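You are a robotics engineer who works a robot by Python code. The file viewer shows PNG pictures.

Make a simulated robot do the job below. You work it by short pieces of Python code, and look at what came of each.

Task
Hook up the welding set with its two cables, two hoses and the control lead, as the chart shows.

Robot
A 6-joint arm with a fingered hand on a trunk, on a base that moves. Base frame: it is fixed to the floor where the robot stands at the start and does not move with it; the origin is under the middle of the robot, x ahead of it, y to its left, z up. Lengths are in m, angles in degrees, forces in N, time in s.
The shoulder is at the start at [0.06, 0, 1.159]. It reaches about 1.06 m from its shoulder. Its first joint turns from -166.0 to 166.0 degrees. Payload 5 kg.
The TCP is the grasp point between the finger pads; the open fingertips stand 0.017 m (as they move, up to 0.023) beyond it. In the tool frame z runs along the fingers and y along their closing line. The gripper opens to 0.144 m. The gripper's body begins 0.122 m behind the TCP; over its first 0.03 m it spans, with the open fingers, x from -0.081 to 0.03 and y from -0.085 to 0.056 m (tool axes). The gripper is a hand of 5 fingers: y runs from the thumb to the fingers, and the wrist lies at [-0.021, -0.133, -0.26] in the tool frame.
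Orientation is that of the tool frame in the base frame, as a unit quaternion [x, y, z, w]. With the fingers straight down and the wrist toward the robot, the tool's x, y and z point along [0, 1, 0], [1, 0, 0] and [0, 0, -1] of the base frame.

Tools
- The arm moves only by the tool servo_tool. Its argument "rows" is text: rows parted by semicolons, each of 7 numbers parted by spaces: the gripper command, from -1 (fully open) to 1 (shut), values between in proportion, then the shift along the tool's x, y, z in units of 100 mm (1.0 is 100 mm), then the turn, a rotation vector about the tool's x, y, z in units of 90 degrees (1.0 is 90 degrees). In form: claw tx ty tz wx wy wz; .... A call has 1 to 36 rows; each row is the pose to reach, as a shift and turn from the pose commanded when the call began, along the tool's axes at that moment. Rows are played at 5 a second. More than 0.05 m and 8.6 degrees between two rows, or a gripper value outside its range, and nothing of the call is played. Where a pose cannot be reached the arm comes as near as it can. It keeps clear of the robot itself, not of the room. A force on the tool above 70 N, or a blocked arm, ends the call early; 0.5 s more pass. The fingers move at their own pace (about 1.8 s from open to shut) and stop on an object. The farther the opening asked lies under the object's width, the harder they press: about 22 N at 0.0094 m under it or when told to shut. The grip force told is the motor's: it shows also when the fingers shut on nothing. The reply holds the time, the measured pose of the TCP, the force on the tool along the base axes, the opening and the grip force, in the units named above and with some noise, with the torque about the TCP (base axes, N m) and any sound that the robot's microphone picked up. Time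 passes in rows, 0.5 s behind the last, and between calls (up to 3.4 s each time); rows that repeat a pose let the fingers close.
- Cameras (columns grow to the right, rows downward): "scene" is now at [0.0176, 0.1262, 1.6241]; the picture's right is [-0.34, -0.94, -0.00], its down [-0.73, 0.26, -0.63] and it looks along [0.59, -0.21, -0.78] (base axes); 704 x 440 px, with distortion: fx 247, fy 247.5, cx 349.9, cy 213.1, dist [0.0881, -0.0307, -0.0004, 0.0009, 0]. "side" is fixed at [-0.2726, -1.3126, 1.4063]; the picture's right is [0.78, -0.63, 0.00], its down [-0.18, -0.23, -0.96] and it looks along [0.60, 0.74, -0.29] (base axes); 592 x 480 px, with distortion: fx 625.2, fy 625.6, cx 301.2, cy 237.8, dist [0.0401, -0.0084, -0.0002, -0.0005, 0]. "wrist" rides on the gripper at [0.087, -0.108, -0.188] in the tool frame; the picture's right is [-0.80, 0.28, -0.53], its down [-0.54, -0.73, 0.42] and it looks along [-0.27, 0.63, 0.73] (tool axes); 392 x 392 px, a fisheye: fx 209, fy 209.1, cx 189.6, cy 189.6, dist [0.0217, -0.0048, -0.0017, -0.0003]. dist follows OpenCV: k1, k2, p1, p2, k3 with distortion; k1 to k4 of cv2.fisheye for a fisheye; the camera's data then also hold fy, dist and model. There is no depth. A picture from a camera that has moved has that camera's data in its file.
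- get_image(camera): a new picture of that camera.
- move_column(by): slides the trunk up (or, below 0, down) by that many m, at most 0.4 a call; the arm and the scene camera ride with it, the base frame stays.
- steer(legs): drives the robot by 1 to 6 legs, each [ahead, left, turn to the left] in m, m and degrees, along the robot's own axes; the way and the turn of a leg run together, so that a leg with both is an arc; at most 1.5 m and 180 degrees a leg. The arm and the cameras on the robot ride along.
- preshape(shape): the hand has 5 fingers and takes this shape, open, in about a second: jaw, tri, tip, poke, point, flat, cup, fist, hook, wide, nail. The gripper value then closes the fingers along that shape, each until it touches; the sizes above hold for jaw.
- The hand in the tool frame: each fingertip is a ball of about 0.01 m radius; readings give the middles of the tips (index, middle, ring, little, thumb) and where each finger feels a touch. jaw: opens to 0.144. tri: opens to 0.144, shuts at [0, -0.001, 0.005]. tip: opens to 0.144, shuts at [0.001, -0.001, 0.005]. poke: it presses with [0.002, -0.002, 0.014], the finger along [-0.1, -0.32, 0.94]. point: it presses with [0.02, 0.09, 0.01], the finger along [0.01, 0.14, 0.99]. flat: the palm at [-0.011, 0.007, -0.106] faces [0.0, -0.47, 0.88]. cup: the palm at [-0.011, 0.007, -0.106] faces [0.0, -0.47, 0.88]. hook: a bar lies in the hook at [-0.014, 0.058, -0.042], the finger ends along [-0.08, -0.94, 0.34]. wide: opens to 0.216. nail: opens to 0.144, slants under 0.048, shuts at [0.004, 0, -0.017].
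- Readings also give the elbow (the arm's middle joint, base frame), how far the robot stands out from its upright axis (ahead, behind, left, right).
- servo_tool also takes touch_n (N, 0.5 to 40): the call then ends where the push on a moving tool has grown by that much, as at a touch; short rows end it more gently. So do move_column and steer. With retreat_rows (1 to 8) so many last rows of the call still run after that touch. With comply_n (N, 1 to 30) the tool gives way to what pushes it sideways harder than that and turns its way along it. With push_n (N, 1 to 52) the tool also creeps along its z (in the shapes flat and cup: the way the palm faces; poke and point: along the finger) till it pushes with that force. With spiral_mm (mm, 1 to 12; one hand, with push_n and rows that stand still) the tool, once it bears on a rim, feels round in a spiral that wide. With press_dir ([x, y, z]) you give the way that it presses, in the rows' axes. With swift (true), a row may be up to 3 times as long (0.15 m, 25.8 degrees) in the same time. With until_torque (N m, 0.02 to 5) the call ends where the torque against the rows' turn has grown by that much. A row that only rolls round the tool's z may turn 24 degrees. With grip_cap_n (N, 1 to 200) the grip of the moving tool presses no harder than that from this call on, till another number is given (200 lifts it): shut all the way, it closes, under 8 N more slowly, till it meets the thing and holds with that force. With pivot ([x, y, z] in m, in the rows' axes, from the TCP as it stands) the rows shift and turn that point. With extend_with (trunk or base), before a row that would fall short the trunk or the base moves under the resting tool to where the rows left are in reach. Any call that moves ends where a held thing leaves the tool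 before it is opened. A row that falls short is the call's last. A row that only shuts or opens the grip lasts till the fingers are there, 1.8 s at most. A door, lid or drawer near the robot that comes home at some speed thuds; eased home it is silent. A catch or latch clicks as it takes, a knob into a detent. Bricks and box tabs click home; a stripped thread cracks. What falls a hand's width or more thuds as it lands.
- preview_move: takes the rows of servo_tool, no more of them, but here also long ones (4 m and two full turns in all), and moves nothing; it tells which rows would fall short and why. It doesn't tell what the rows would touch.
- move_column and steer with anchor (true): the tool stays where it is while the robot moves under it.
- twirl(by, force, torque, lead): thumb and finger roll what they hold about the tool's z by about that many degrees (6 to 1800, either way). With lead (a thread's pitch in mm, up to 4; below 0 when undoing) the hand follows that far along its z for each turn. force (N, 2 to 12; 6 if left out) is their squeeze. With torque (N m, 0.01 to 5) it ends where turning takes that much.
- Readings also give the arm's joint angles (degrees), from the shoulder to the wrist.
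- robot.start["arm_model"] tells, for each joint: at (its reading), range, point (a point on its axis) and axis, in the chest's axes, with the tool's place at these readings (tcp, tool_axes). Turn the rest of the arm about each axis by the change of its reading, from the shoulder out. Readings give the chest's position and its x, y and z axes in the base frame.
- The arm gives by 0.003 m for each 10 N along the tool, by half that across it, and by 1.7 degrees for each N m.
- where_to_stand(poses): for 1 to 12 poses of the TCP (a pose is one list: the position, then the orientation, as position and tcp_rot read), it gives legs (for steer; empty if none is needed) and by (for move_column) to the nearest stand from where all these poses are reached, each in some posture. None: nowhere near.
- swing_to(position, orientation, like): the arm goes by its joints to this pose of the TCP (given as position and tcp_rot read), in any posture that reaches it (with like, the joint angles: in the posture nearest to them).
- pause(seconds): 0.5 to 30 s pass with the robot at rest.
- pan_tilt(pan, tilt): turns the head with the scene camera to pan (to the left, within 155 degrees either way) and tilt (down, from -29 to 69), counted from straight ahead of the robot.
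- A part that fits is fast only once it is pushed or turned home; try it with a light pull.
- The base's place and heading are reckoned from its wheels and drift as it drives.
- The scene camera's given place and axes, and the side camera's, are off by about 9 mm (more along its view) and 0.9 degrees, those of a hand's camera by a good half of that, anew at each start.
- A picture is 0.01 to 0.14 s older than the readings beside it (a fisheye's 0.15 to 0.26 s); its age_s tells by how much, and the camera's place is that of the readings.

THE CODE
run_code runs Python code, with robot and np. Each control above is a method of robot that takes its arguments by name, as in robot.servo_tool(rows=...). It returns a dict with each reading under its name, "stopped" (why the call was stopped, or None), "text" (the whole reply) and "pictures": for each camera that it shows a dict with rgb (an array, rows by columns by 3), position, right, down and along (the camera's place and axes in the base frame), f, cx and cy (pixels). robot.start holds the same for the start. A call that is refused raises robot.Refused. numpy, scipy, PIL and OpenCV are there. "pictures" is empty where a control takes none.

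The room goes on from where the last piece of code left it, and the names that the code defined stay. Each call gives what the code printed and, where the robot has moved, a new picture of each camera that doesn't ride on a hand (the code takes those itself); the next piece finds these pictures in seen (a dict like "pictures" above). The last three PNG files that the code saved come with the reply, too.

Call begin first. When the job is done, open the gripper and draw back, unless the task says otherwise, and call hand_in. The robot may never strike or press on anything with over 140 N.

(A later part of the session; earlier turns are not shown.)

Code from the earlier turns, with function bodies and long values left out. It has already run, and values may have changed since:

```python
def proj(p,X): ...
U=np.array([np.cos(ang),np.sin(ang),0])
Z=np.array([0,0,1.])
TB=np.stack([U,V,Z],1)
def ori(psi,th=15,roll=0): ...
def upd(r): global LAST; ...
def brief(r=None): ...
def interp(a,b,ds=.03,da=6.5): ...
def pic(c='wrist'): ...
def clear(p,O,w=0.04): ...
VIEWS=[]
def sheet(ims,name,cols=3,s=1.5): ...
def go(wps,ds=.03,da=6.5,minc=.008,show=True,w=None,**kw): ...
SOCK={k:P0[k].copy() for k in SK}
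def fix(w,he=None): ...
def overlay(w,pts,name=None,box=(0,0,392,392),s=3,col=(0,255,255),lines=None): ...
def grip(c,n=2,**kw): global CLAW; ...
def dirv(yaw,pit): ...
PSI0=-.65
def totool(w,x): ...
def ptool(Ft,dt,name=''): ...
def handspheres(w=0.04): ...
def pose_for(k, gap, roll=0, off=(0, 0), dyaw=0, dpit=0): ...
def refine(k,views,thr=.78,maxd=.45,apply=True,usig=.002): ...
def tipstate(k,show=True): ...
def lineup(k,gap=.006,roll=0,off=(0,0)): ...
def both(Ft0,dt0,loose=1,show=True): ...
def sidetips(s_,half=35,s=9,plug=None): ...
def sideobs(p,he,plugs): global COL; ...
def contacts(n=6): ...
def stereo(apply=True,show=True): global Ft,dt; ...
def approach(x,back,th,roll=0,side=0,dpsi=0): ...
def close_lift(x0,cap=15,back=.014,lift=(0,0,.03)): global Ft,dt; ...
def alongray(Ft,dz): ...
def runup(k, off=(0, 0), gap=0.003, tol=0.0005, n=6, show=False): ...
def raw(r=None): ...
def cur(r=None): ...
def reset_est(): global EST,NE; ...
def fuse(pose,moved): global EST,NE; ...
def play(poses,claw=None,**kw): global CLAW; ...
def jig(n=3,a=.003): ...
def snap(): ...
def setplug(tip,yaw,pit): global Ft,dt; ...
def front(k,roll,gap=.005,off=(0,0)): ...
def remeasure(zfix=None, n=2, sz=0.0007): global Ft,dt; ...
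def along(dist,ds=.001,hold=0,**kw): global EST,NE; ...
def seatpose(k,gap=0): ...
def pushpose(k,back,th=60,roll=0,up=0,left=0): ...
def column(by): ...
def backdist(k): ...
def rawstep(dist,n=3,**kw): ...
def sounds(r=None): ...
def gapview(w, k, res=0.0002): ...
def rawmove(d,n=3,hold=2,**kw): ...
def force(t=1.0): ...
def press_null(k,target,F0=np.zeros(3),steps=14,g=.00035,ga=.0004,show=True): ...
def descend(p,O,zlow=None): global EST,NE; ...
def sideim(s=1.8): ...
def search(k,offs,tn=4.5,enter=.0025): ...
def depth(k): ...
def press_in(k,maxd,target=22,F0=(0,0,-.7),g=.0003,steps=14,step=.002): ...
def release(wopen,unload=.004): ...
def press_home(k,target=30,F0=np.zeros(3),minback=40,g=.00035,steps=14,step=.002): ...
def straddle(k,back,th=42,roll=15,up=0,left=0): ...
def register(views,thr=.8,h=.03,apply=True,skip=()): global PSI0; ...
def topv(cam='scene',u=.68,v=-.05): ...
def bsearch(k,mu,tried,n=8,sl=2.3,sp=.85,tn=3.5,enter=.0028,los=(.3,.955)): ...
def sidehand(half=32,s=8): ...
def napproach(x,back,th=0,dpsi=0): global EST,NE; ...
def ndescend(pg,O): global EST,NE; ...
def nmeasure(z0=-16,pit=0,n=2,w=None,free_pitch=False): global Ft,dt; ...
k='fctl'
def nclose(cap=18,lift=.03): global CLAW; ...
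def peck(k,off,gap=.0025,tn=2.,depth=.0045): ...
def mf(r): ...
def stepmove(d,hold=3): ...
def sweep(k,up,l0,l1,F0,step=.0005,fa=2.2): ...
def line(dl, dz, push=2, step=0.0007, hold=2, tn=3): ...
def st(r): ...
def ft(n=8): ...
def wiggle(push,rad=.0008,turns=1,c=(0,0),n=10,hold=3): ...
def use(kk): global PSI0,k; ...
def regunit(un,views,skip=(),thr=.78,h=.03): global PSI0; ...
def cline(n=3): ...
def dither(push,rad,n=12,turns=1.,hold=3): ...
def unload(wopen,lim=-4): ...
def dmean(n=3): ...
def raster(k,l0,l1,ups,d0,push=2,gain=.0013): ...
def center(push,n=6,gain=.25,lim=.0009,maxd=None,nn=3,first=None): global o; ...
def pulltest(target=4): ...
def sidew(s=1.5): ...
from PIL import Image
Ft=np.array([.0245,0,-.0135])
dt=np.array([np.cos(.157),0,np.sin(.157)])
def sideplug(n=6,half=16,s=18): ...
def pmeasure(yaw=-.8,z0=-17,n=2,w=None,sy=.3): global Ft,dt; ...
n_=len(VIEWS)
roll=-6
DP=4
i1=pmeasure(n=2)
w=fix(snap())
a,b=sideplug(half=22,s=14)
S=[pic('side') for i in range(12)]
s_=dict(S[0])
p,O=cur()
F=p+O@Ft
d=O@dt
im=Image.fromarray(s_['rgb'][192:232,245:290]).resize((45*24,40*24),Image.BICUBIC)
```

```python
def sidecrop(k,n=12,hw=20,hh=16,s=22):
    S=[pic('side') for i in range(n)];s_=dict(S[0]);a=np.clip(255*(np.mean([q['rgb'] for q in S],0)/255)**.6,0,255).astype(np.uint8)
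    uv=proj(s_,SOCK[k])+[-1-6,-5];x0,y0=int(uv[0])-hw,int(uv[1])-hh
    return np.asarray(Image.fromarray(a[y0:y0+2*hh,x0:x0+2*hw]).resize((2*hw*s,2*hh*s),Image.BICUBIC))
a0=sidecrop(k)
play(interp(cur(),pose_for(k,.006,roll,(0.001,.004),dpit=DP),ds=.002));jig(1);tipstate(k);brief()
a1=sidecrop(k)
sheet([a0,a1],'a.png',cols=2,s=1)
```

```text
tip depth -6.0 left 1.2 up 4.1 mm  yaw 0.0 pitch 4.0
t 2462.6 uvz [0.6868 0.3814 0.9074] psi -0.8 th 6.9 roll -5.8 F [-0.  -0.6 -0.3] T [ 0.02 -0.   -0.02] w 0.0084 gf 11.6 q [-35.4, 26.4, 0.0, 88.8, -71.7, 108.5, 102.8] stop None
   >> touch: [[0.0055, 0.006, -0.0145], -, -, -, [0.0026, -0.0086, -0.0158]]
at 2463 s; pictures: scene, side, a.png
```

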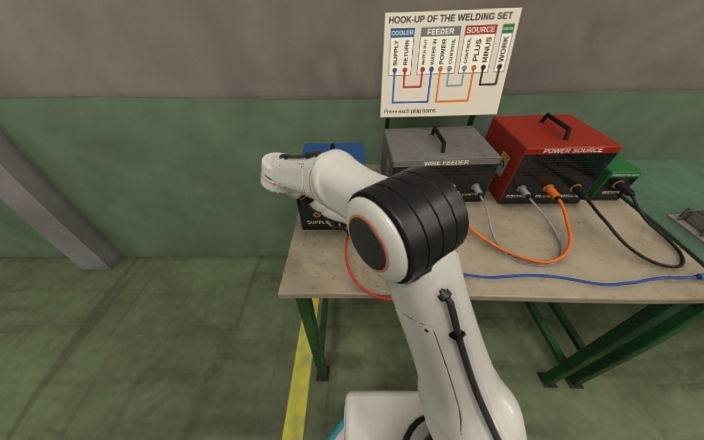

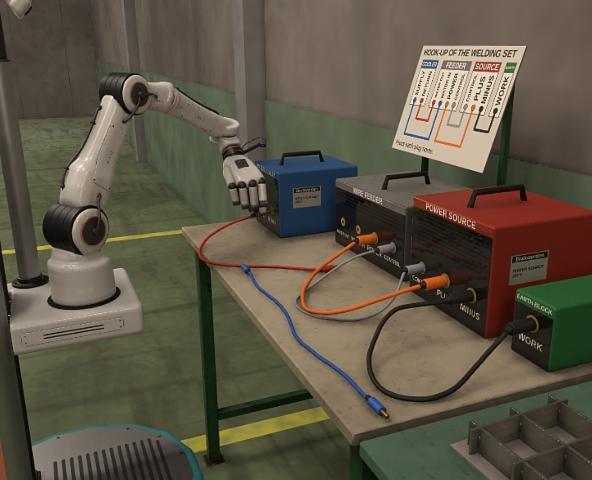

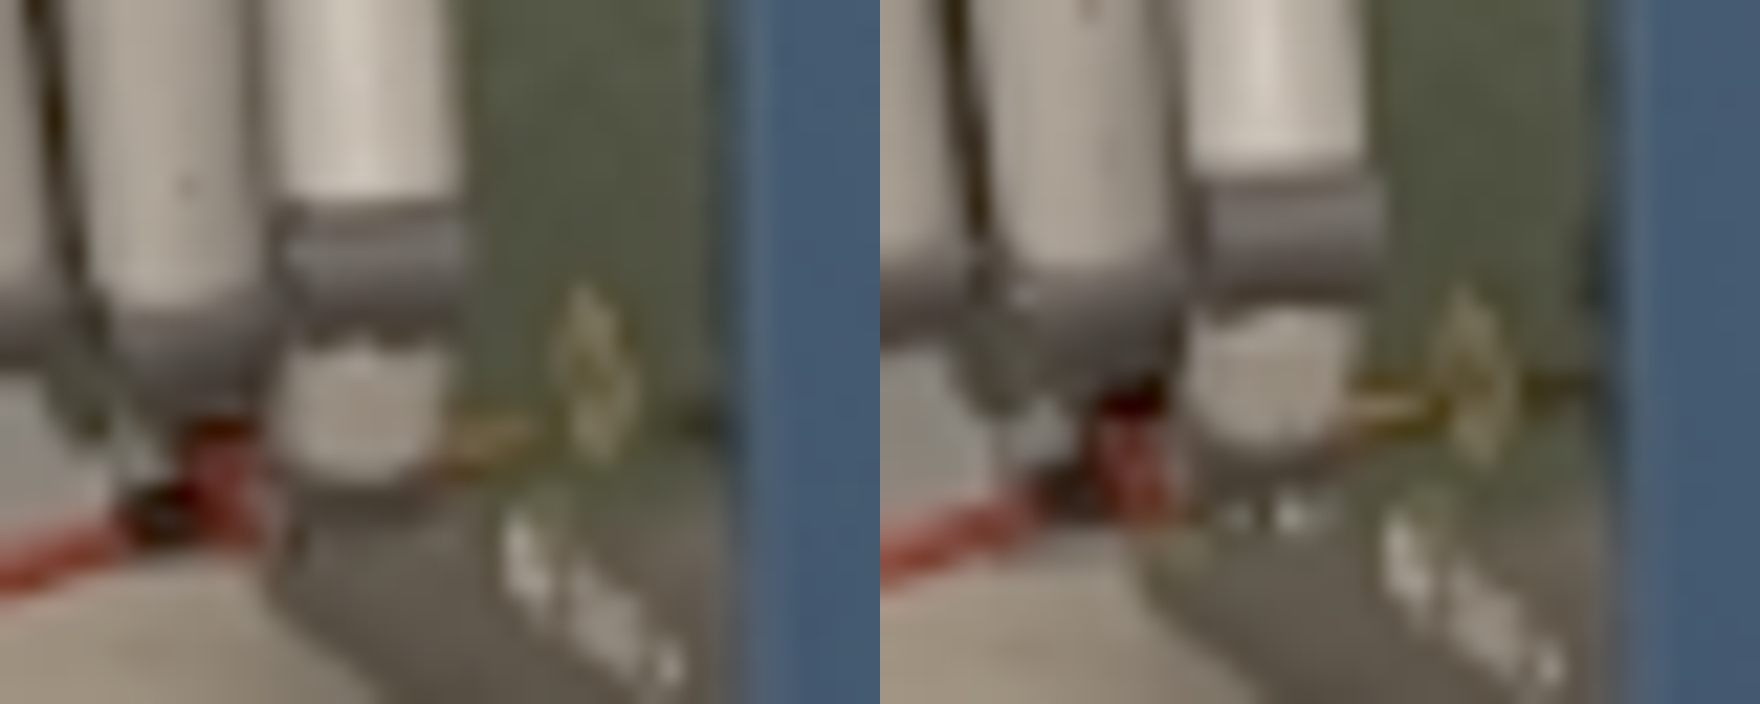

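```python
play(interp(cur(),pose_for(k,.005,roll,(0.003,.0058),dpit=DP),ds=.002));jig(1);tipstate(k)
F0,T0=ft(4);print(F0,T0)
d_,stp=peck(k,(.003,.0058),depth=.006)
a1=sidecrop(k)
sheet([a1],'a.png',cols=2,s=1);brief()
```

```text
tip depth -5.1 left 2.9 up 5.6 mm  yaw -0.1 pitch 4.0
[-0.0566  0.5409 -0.475 ] [ 0.0093 -0.0051 -0.005 ]
peck [3.  5.8] -> depth 1.7 (left 3.2 up 5.8) F [-1.8  0.5 -0.5] it 0 stop w 0.0076 []
t 2472.9 uvz [0.6948 0.3827 0.9092] psi -1.1 th 7.1 roll -6.0 F [-1.8  0.5 -0.5] T [ 0.   -0.05  0.04] w 0.0076 gf 5.4 q [-35.2, 27.6, 0.0, 86.7, -72.3, 109.4, 102.1] stop None
   >> touch: [[0.0009, 0.0065, -0.01], -, -, -, [0.0, -0.0099, -0.0092]]
at 2473 s; pictures: scene, side, a.png
```

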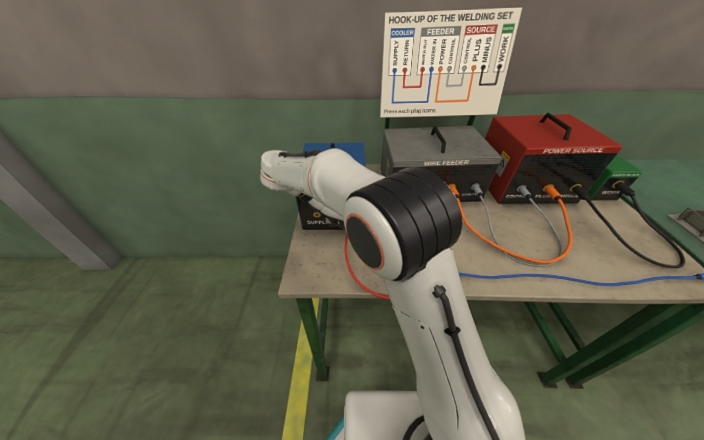

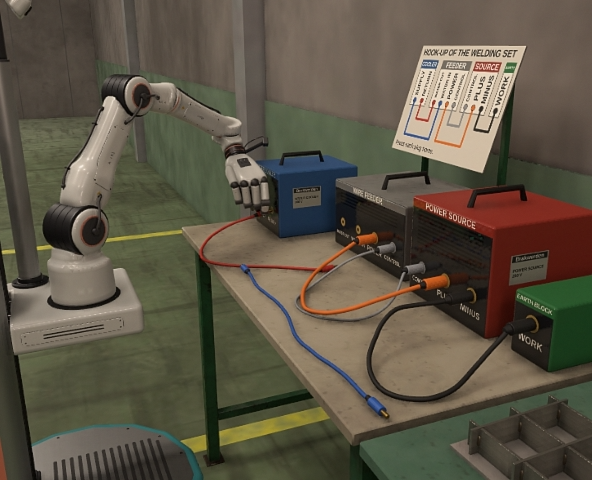

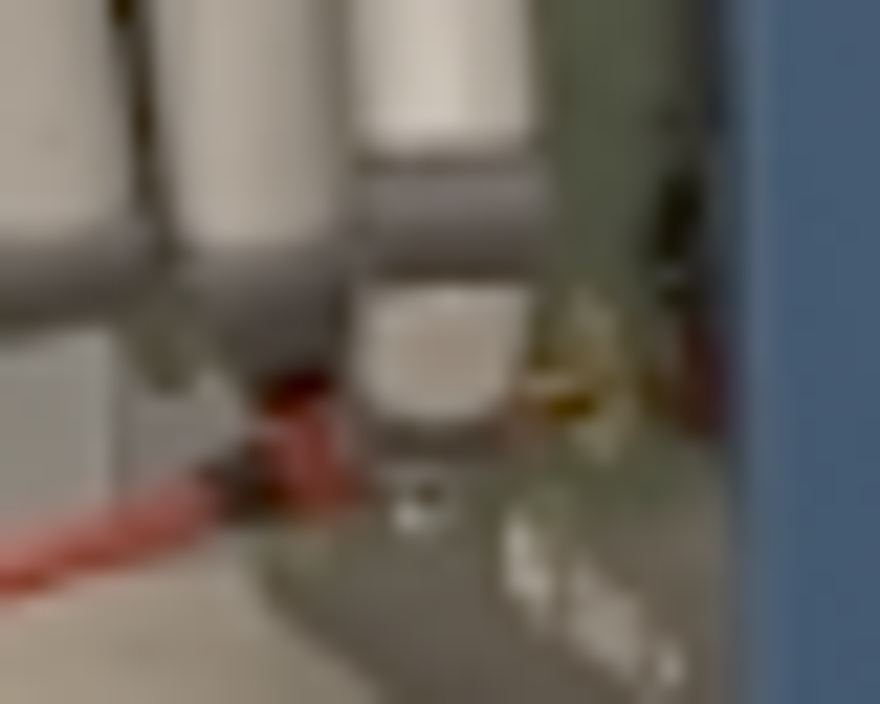

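```python
r=line(0,.003,2,tn=None,hold=3);st(r);contacts(2)
a0=sidecrop(k)
r=line(0,.0025,2,tn=None,hold=3);st(r);contacts(2);brief()
a1=sidecrop(k)
sheet([a0,a1],'a.png',cols=2,s=1)
```

```text
tip [2.4 4.5 8.2] F [-1.3  0.5 -1. ] T [-0.01 -0.02  0.02] w 0.0071  []
   contacts [[1.2, 5.9, -10.1], [nan, nan, nan], [-0.3, -9.7, -10.3]] tips [[4.4, 13.0, -15.0], [-11.8, -2.9, -82.8], [3.1, -16.6, -17.8]] w 7.1
  tip [ 3.   4.6 10.6] F [-2.   0.6 -1. ] T [-0.01 -0.01  0.02] w 0.007  []
   contacts [[1.4, 6.2, -9.9], [nan, nan, nan], [-0.5, -8.0, -11.4]] tips [[4.4, 13.0, -15.0], [-11.8, -2.9, -82.8], [3.1, -16.6, -17.8]] w 7.0
t 2478.2 uvz [0.6961 0.3847 0.9137] psi -1.1 th 7.1 roll -5.8 F [-2.8  0.4 -1. ] T [-0.01 -0.02 -0.01] w 0.007 gf 12.0 q [-35.2, 27.6, 0.0, 86.0, -72.7, 110.3, 101.2] stop None
   >> touch: [[0.0017, 0.0064, -0.0094], -, -, -, [-0.0002, -0.0077, -0.0115]]
at 2478 s; pictures: scene, side, a.png
```

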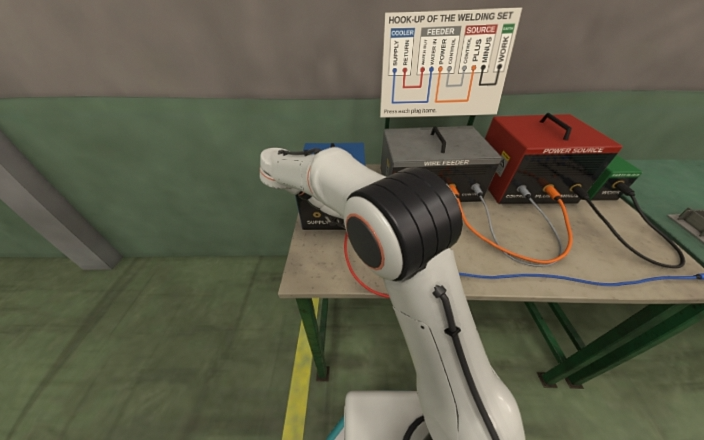

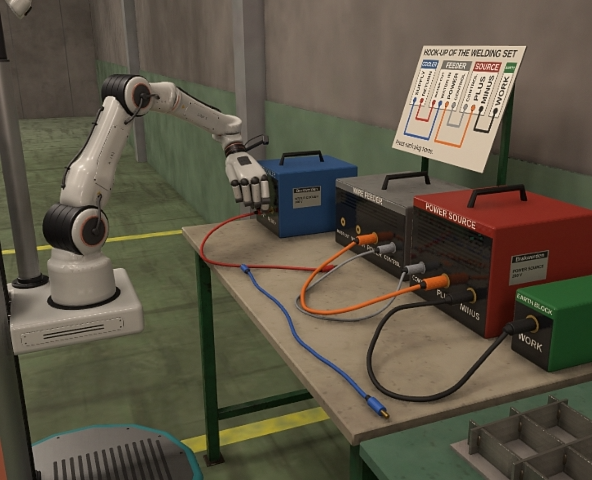

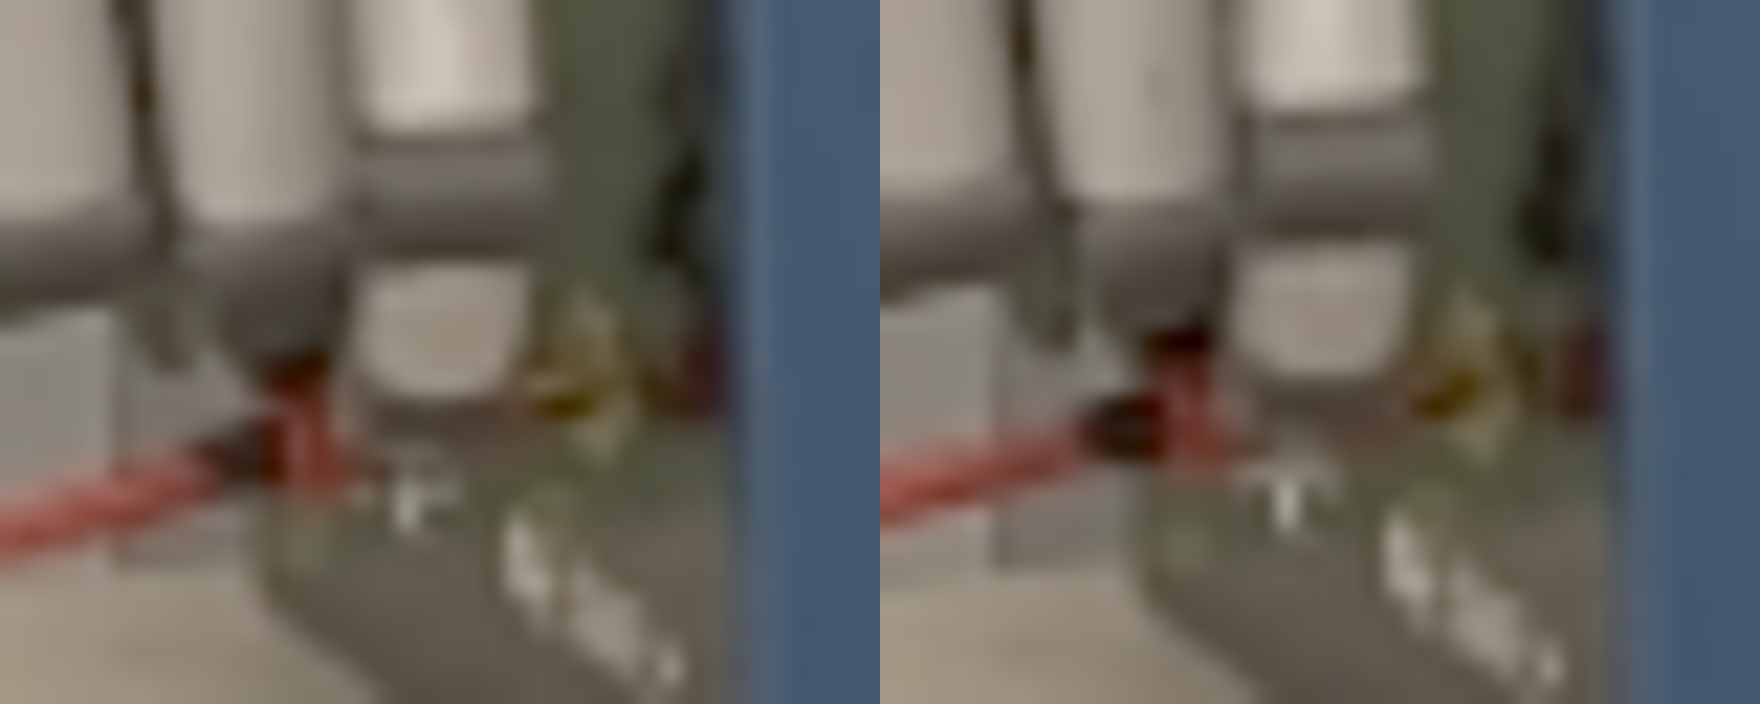

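```python
r=line(0,.0015,2,tn=None,hold=3);st(r)
r=line(.002,0,2,tn=None,hold=4);st(r)
r=line(-.002,0,2,tn=None,hold=4);st(r)
r=line(-.002,0,2,tn=None,hold=4);st(r)
contacts(2);print(F0)
a1=sidecrop(k)
sheet([a1],'a.png',cols=2,s=1)
```

```text
tip [ 2.7  3.7 12.2] F [-2.4  0.4 -1. ] T [-0.03 -0.02  0.03] w 0.007  []
  tip [ 2.3  5.  12.3] F [-1.9  0.3 -0.6] T [ 0.03 -0.03 -0.01] w 0.007  []
  tip [ 2.9  3.4 12.5] F [-2.   0.9 -1.3] T [-0.01 -0.04  0.03] w 0.0069  []
  tip [ 3.6  1.8 11.7] F [-1.9  2.3 -0.5] T [-0.02  0.03  0.05] w 0.007  []
   contacts [[-0.1, 6.0, -9.4], [nan, nan, nan], [4.9, -9.0, -11.1]] tips [[4.4, 13.0, -15.0], [-11.8, -2.9, -82.8], [3.1, -16.6, -17.8]] w 7.0
[-0.0566  0.5409 -0.475 ]
at 2486 s; pictures: scene, side, a.png
```

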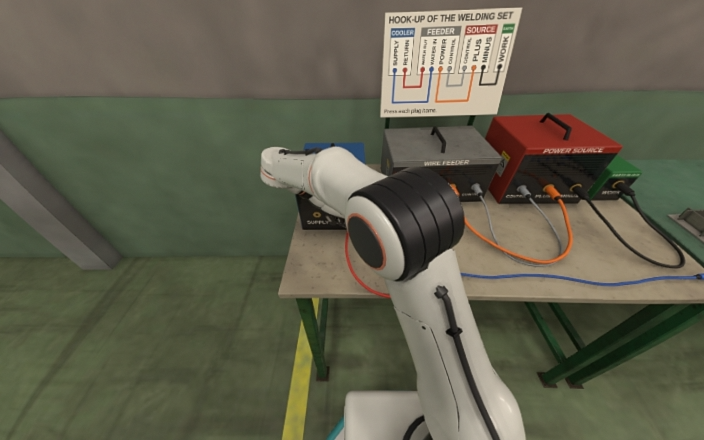

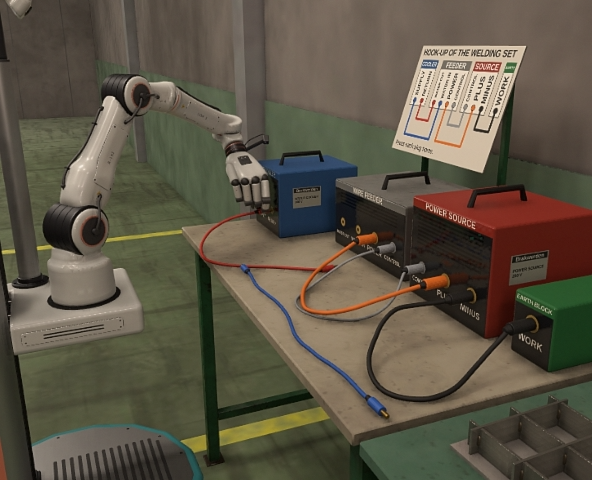

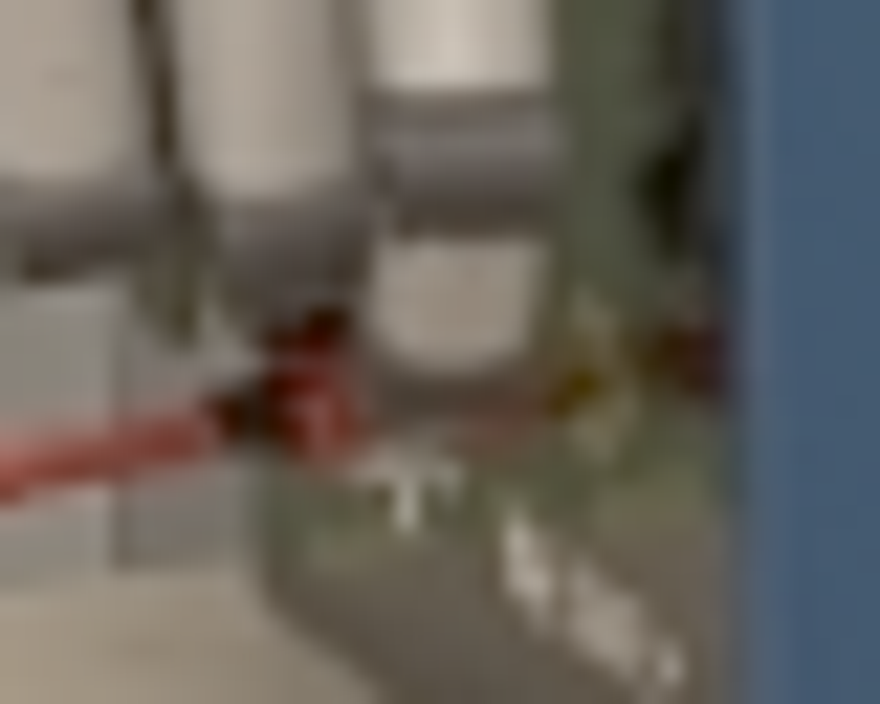

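```python
r=line(.002,0,2,tn=None,hold=4);st(r)
r=line(.001,0,4,tn=None,hold=6);st(r)
r=line(0,.0007,5,tn=None,hold=6);st(r)
contacts(2)
a1=sidecrop(k)
sheet([a1],'a.png',cols=2,s=1)
```

```text
tip [ 3.5  2.5 11.2] F [-2.3  0.6 -0.6] T [-0.03 -0.05  0.  ] w 0.007  []
  tip [ 2.4  4.1 12.5] F [-3.5 -0.4 -0.2] T [ 0.02 -0.01 -0.03] w 0.0071  []
  tip [ 3.1  2.8 13. ] F [-4.5  0.2 -0.3] T [-0.05 -0.06 -0.01] w 0.0071  []
   contacts [[0.6, 5.6, -9.8], [nan, nan, nan], [0.1, -8.5, -10.5]] tips [[5.8, 12.8, -14.8], [-11.8, -2.9, -82.8], [3.1, -16.6, -17.8]] w 7.1
at 2492 s; pictures: scene, side, a.png
```

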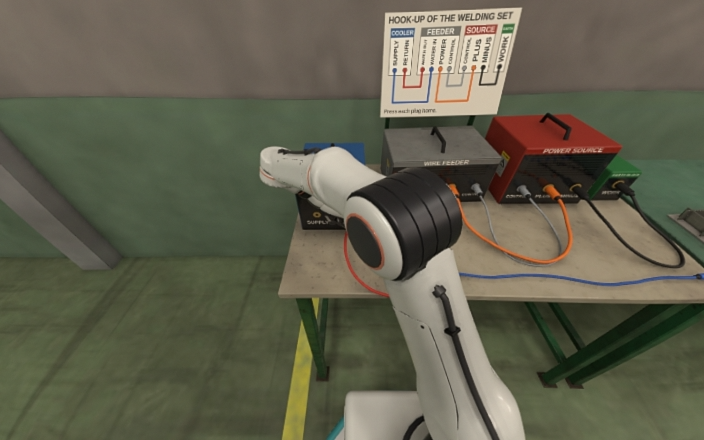

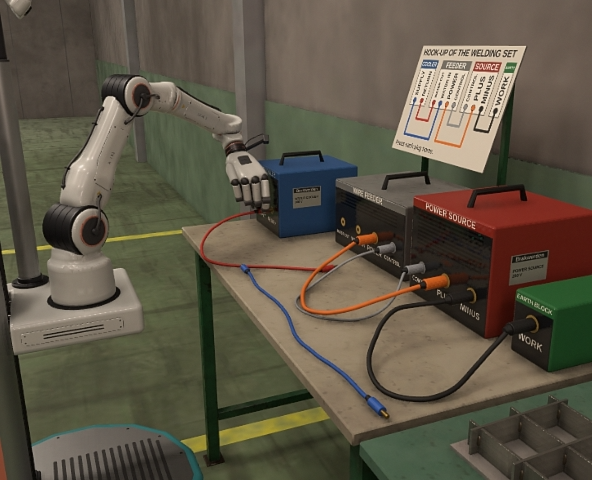

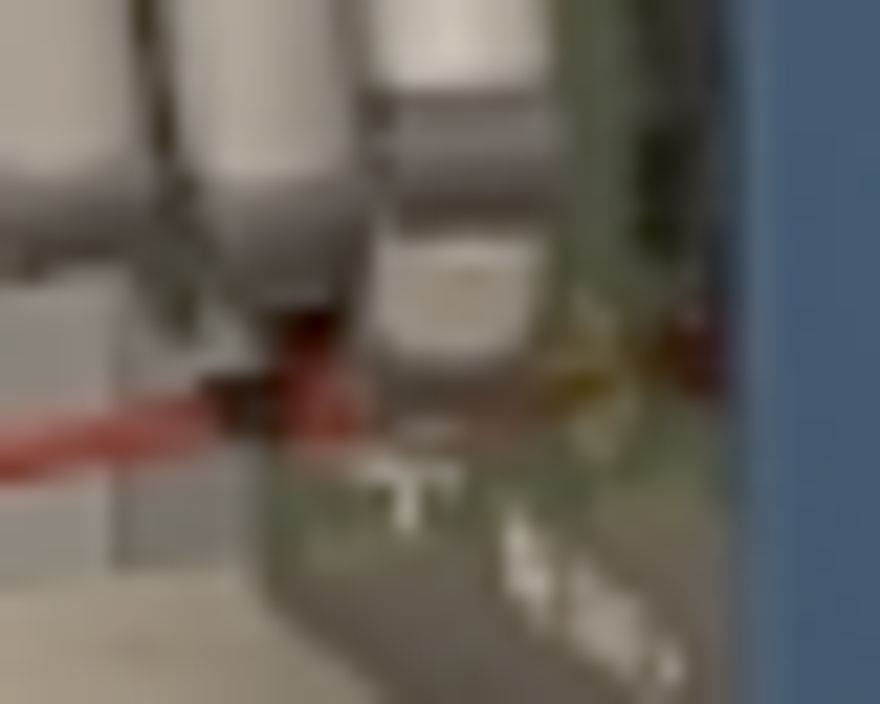

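```python
def seq(moves,push,hold=3,dstop=None):
    for dl,dz in moves:
        r=line(dl/1000,dz/1000,push,tn=None,hold=hold);print((dl,dz),end='');st(r)
        if r['grip_width']<.005: raise RuntimeError('lost')
        if dstop is not None and depth(k)>dstop: return True
    return False
seq([(0,2),(0,-2),(0,-2),(0,2),(2,0),(1,0),(-2,0)],1.2,dstop=.0055)
contacts(2)
a1=sidecrop(k)
sheet([a1],'a.png',cols=2,s=1)
```

```text
(0, 2)  tip [ 3.5  4.6 14.2] F [-1.2  0.2 -1.4] T [ 0.01 -0.01 -0.02] w 0.007  []
(0, -2)  tip [ 2.7  4.9 13.5] F [-1.   0.5 -0.3] T [ 0.   -0.01  0.  ] w 0.0071  []
(0, -2)  tip [ 4.   4.9 11.5] F [-1.3  0.6  0.3] T [ 0.   -0.04  0.  ] w 0.0074  []
(0, 2)  tip [ 3.1  3.8 13.9] F [-1.5  0.5 -0.8] T [-0.01 -0.02  0.  ] w 0.0074  []
(2, 0)  tip [ 3.3  6.1 11.6] F [-1.9 -0.8 -0.4] T [ 0.03 -0.03 -0.03] w 0.0074  []
(1, 0)  tip [ 3.3  6.5 11.5] F [-1.8 -0.5 -0.2] T [-0.03 -0.02 -0.02] w 0.0074  []
(-2, 0)  tip [ 3.7  5.3 13.3] F [-1.3  0.4 -0.6] T [-0.01 -0.02  0.  ] w 0.0074  []
   contacts [[1.7, 5.0, -9.8], [nan, nan, nan], [1.3, -9.0, -10.1]] tips [[5.3, 13.2, -15.9], [-11.8, -2.9, -82.8], [3.4, -16.3, -17.9]] w 7.4
at 2502 s; pictures: scene, side, a.png
```

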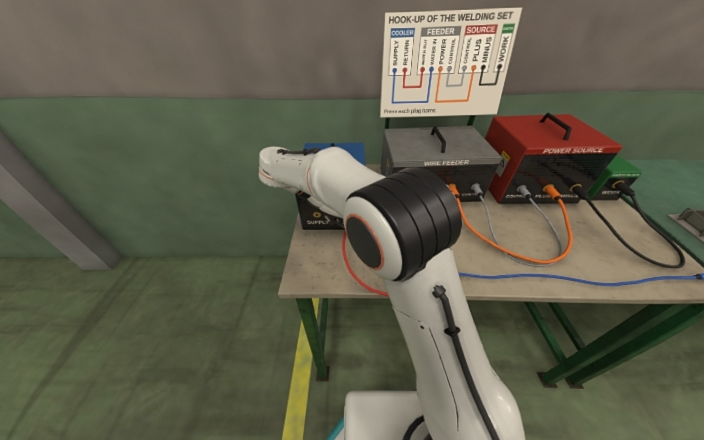

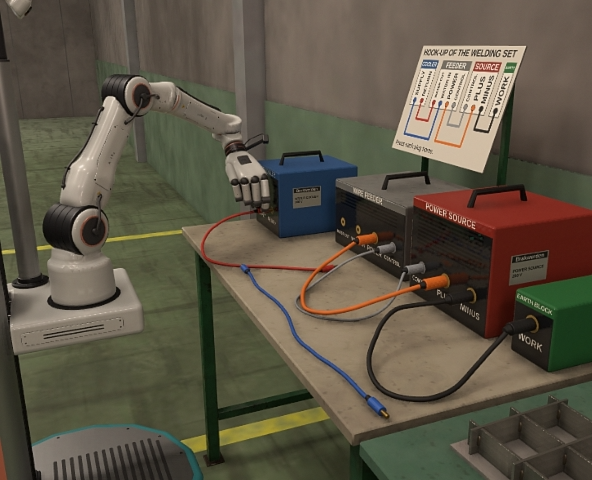

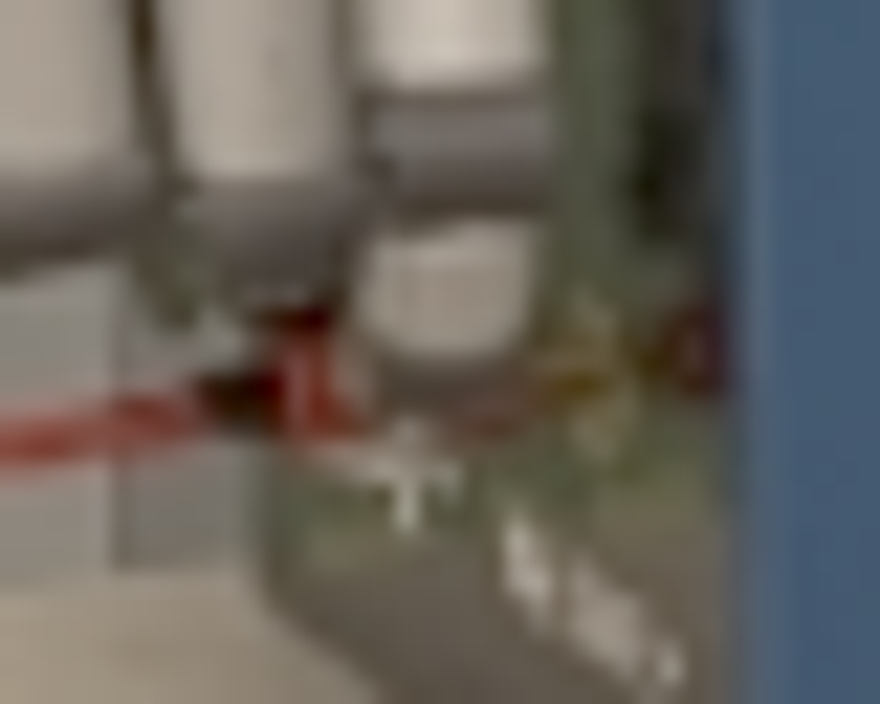

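```python
seq([(-1,0)],3,hold=4)
seq([(0,0)],6,hold=7)
seq([(0,0)],8,hold=7)
contacts(2)
a1=sidecrop(k)
sheet([a1],'a.png',cols=2,s=1)
```

```text
(-1, 0)  tip [ 3.4  4.1 14.1] F [-2.4  1.  -0.3] T [ 0.   -0.08 -0.01] w 0.0074  []
(0, 0)  tip [ 4.1  4.1 12.8] F [-4.5  0.6 -0.1] T [ 0.   -0.07  0.02] w 0.0073  []
(0, 0)  tip [ 8.3  4.  13.4] F [-5.4  1.   0.2] T [-0.01 -0.07  0.01] w 0.0073  []
   contacts [[1.5, 5.0, -11.4], [nan, nan, nan], [1.1, -9.4, -11.1]] tips [[5.3, 13.2, -15.9], [-11.8, -2.9, -82.8], [4.8, -17.1, -17.8]] w 7.3
at 2508 s; pictures: scene, side, a.png
```

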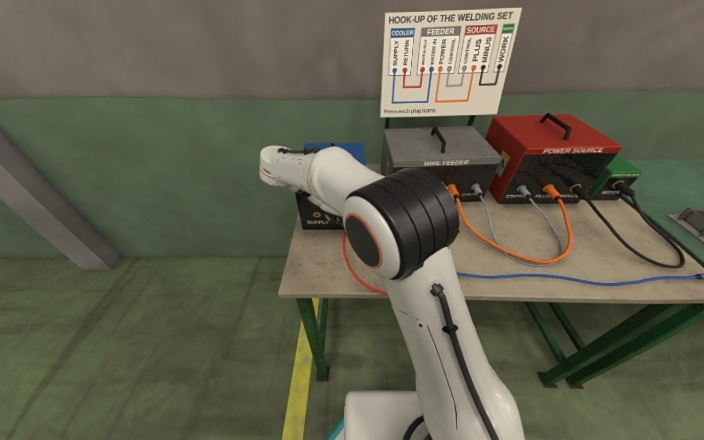

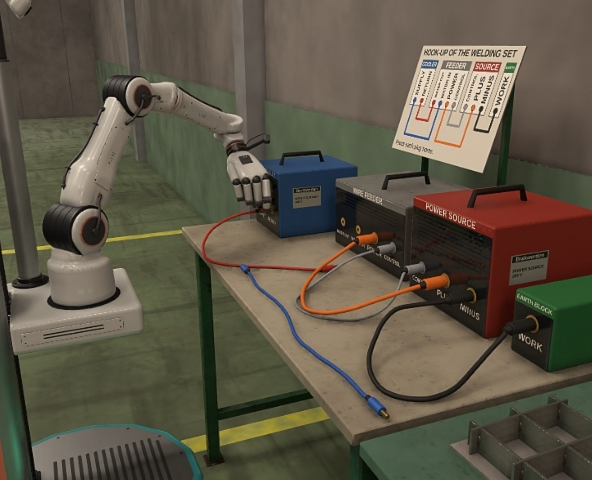

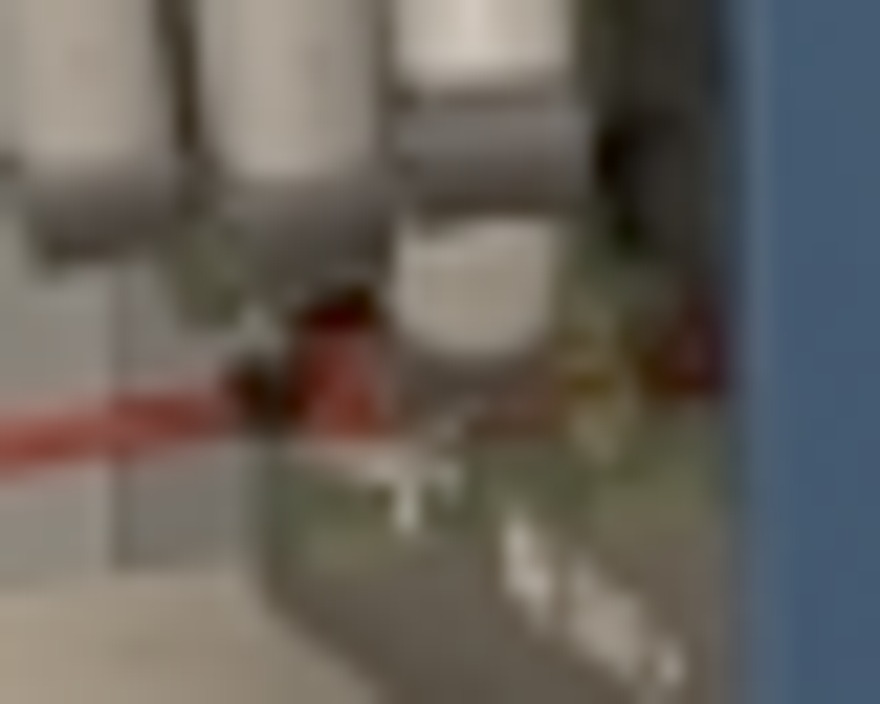

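```python
seq([(.4,0)],8,hold=6)
seq([(0,0)],11,hold=6)
contacts(2)
a1=sidecrop(k)
sheet([a1],'a.png',cols=2,s=1);print(clear(*raw(),.02))
```

```text
(0.4, 0)  tip [10.3  5.4 13.9] F [-6.   0.5 -0.1] T [-0.01 -0.1   0.03] w 0.0072  []
(0, 0)  tip [12.3  3.2 13.1] F [-7.8 -0.   0.1] T [ 0.02 -0.09 -0.01] w 0.0072  []
   contacts [[1.0, 6.0, -9.6], [nan, nan, nan], [-0.6, -7.9, -10.1]] tips [[3.8, 13.0, -15.5], [-11.8, -2.9, -82.8], [2.8, -16.5, -17.9]] w 7.0
((0.0009, 'cool', 0), 0.0458)
at 2513 s; pictures: scene, side, a.png
```

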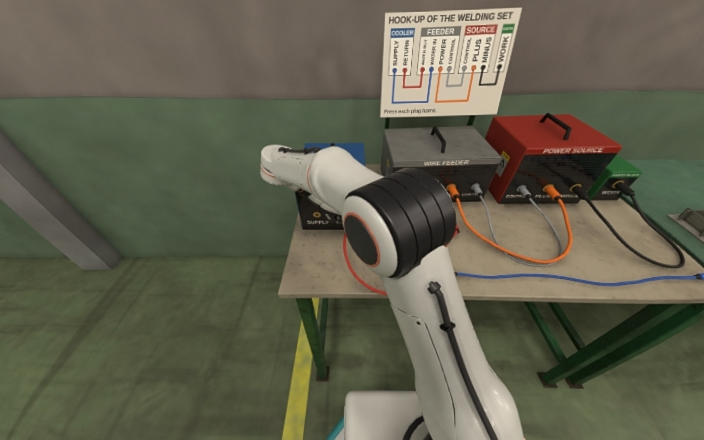

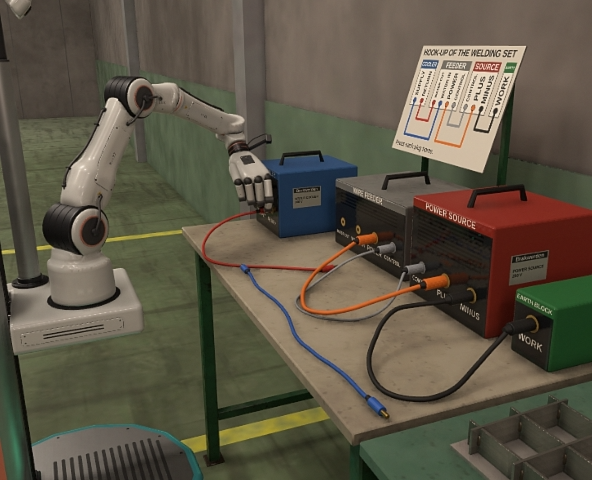

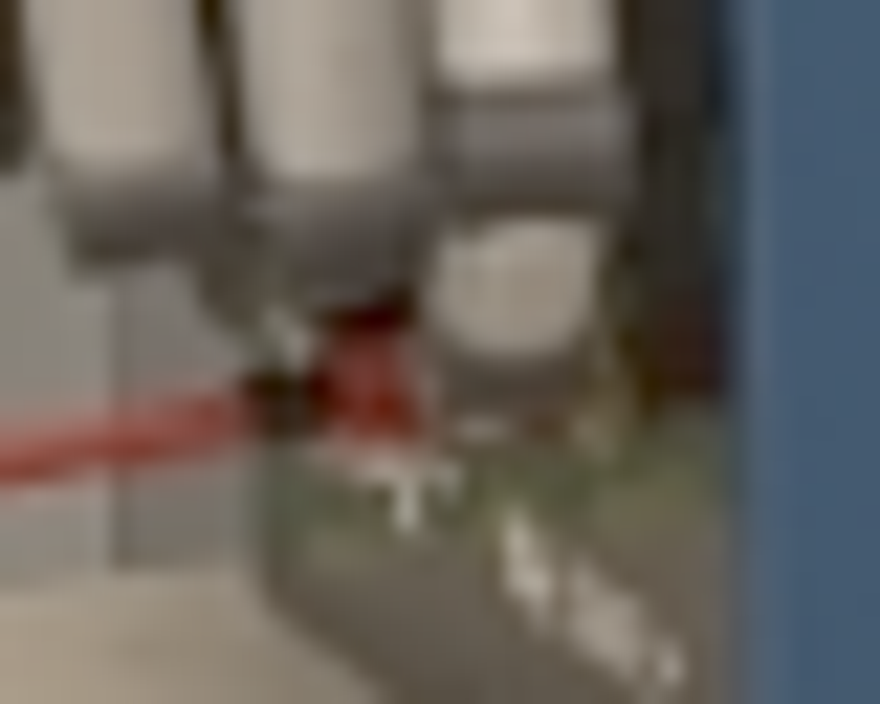

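```python
grip(1,2,grip_cap_n=20);brief()
seq([(0,0)],14,hold=5)
contacts(1)
a1=sidecrop(k)
sheet([a1],'a.png',cols=2,s=1);print(clear(*raw(),.02));brief()
```

```text
t 2513.2 uvz [0.7059 0.385  0.9151] psi -1.2 th 7.2 roll -5.9 F [-6.7  0.5 -0.1] T [-0.   -0.13  0.  ] w 0.0067 gf 19.9 q [-34.6, 29.0, 0.0, 83.7, -73.3, 110.9, 99.9] stop None
   >> touch: [[0.0002, 0.0063, -0.0087], -, -, -, [-0.0011, -0.008, -0.0088]]
(0, 0)  tip [14.6  4.4 13.4] F [-10.3  -1.   -0.1] T [ 0.01 -0.16 -0.01] w 0.0066  []
   contacts [[0.6, 6.4, -10.2], [nan, nan, nan], [-2.3, -8.4, -9.5]] tips [[4.7, 13.5, -15.5], [-11.8, -2.9, -82.8], [1.8, -15.0, -18.3]] w 6.3
((-0.0007, 'cool', 0), 0.0458)
t 2514.9 uvz [0.7076 0.3848 0.9163] psi -1.3 th 7.3 roll -5.8 F [-10.8  -1.    0.2] T [ 0.03 -0.16 -0.01] w 0.0063 gf 19.9 q [-34.6, 29.3, 0.0, 83.1, -73.3, 111.1, 99.8] stop None
   >> touch: [[0.0006, 0.0064, -0.0102], -, -, -, [-0.0023, -0.0084, -0.0095]]
at 2515 s; pictures: scene, side, a.png
```

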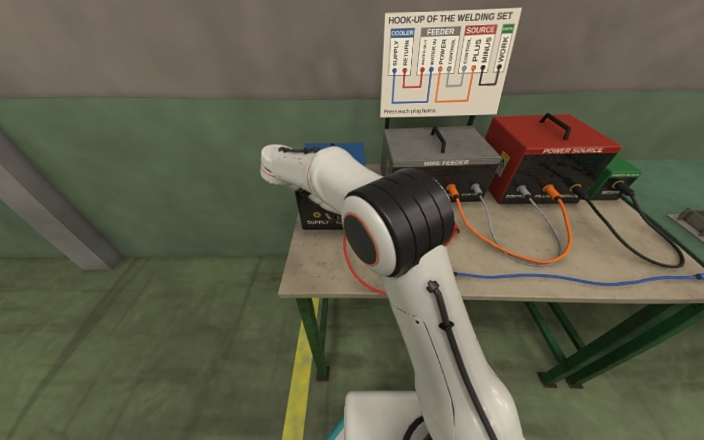

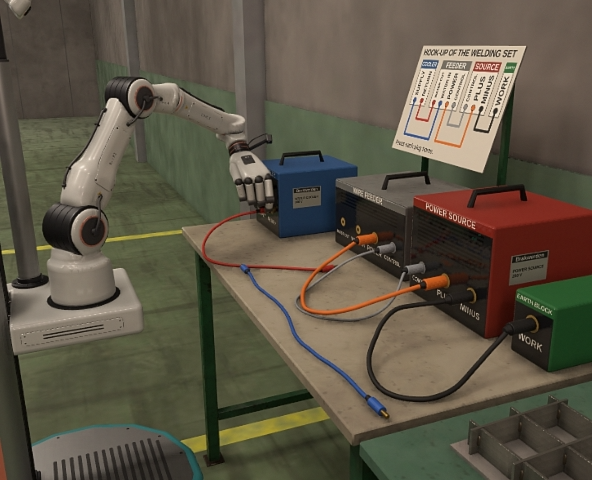

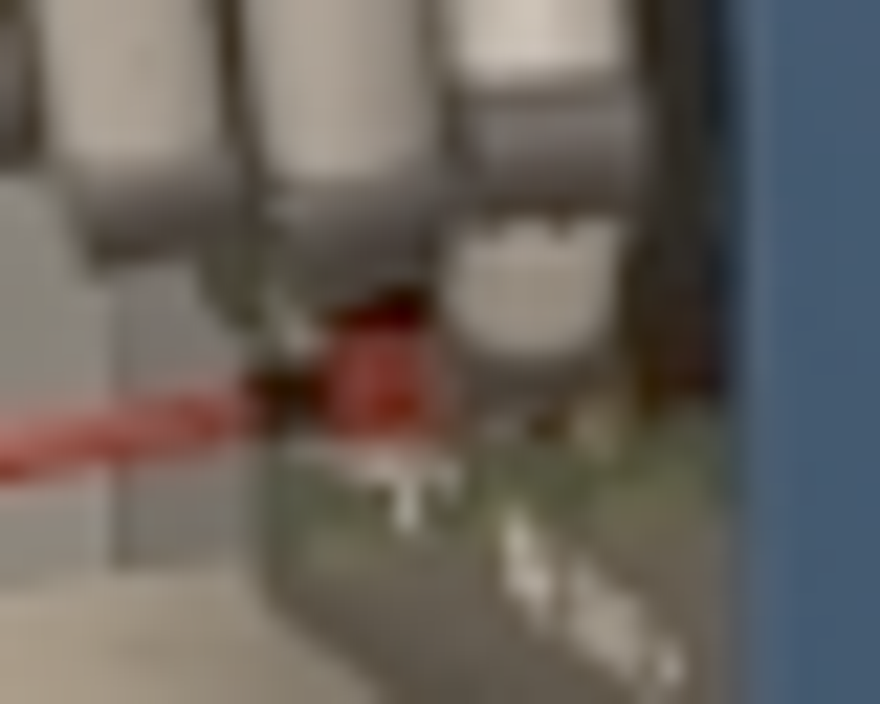

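```python
C=contacts(4);Ps=[];
for i in range(4):
    r=upd(robot.pause(seconds=.5));p,O=raw();Ps.append(p+O@((C[0]+C[2])/2000))
pa=np.mean(Ps,0);nn=dirv(PSI0,0);ax=pa+nn*((SOCK[k]-pa)@nn)
print('axis',ax@TB,'sock',SOCK[k]@TB)
AX=ax
unload(.03)
go([(cur()[0]-U*.04+Z*.01,ori(0,30,0))],ds=.015,da=5);jig(2)
w=fix(snap());S0=SOCK[k].copy();SOCK[k]=AX
sheet([gapview(w,k),w['rgb']],'a.png',cols=2,s=2)
```

```text
contacts [[1.5, 5.9, -10.0], [nan, nan, nan], [-1.6, -7.8, -9.8]] tips [[4.7, 13.5, -15.5], [-11.8, -2.9, -82.8], [1.8, -15.0, -18.3]] w 6.3
axis [0.7302 0.3869 0.926 ] sock [0.7301 0.3836 0.9225]
t 2526.9 uvz [0.6808 0.391  0.9667] psi -1.2 th 7.2 roll -5.8 F [-0.3  0.1  0.2] T [0.04 0.01 0.03] w 0.0296 gf 0.0 q [-36.6, 23.9, 0.0, 83.9, -76.5, 118.2, 94.6] stop None
t 2528.4 uvz [0.6405 0.3906 0.9758] psi 0.5 th 30.3 roll -0.2 F [-0.6 -1.4 -0.4] T [-0.01  0.01  0.01] w 0.0296 gf 0.1 q [-44.3, 5.0, 0.0, 111.3, -75.1, 94.6, 131.7] stop None
camera ahead of panel by -0.107, dist 0.294
at 2530 s; pictures: scene, side, a.png
```

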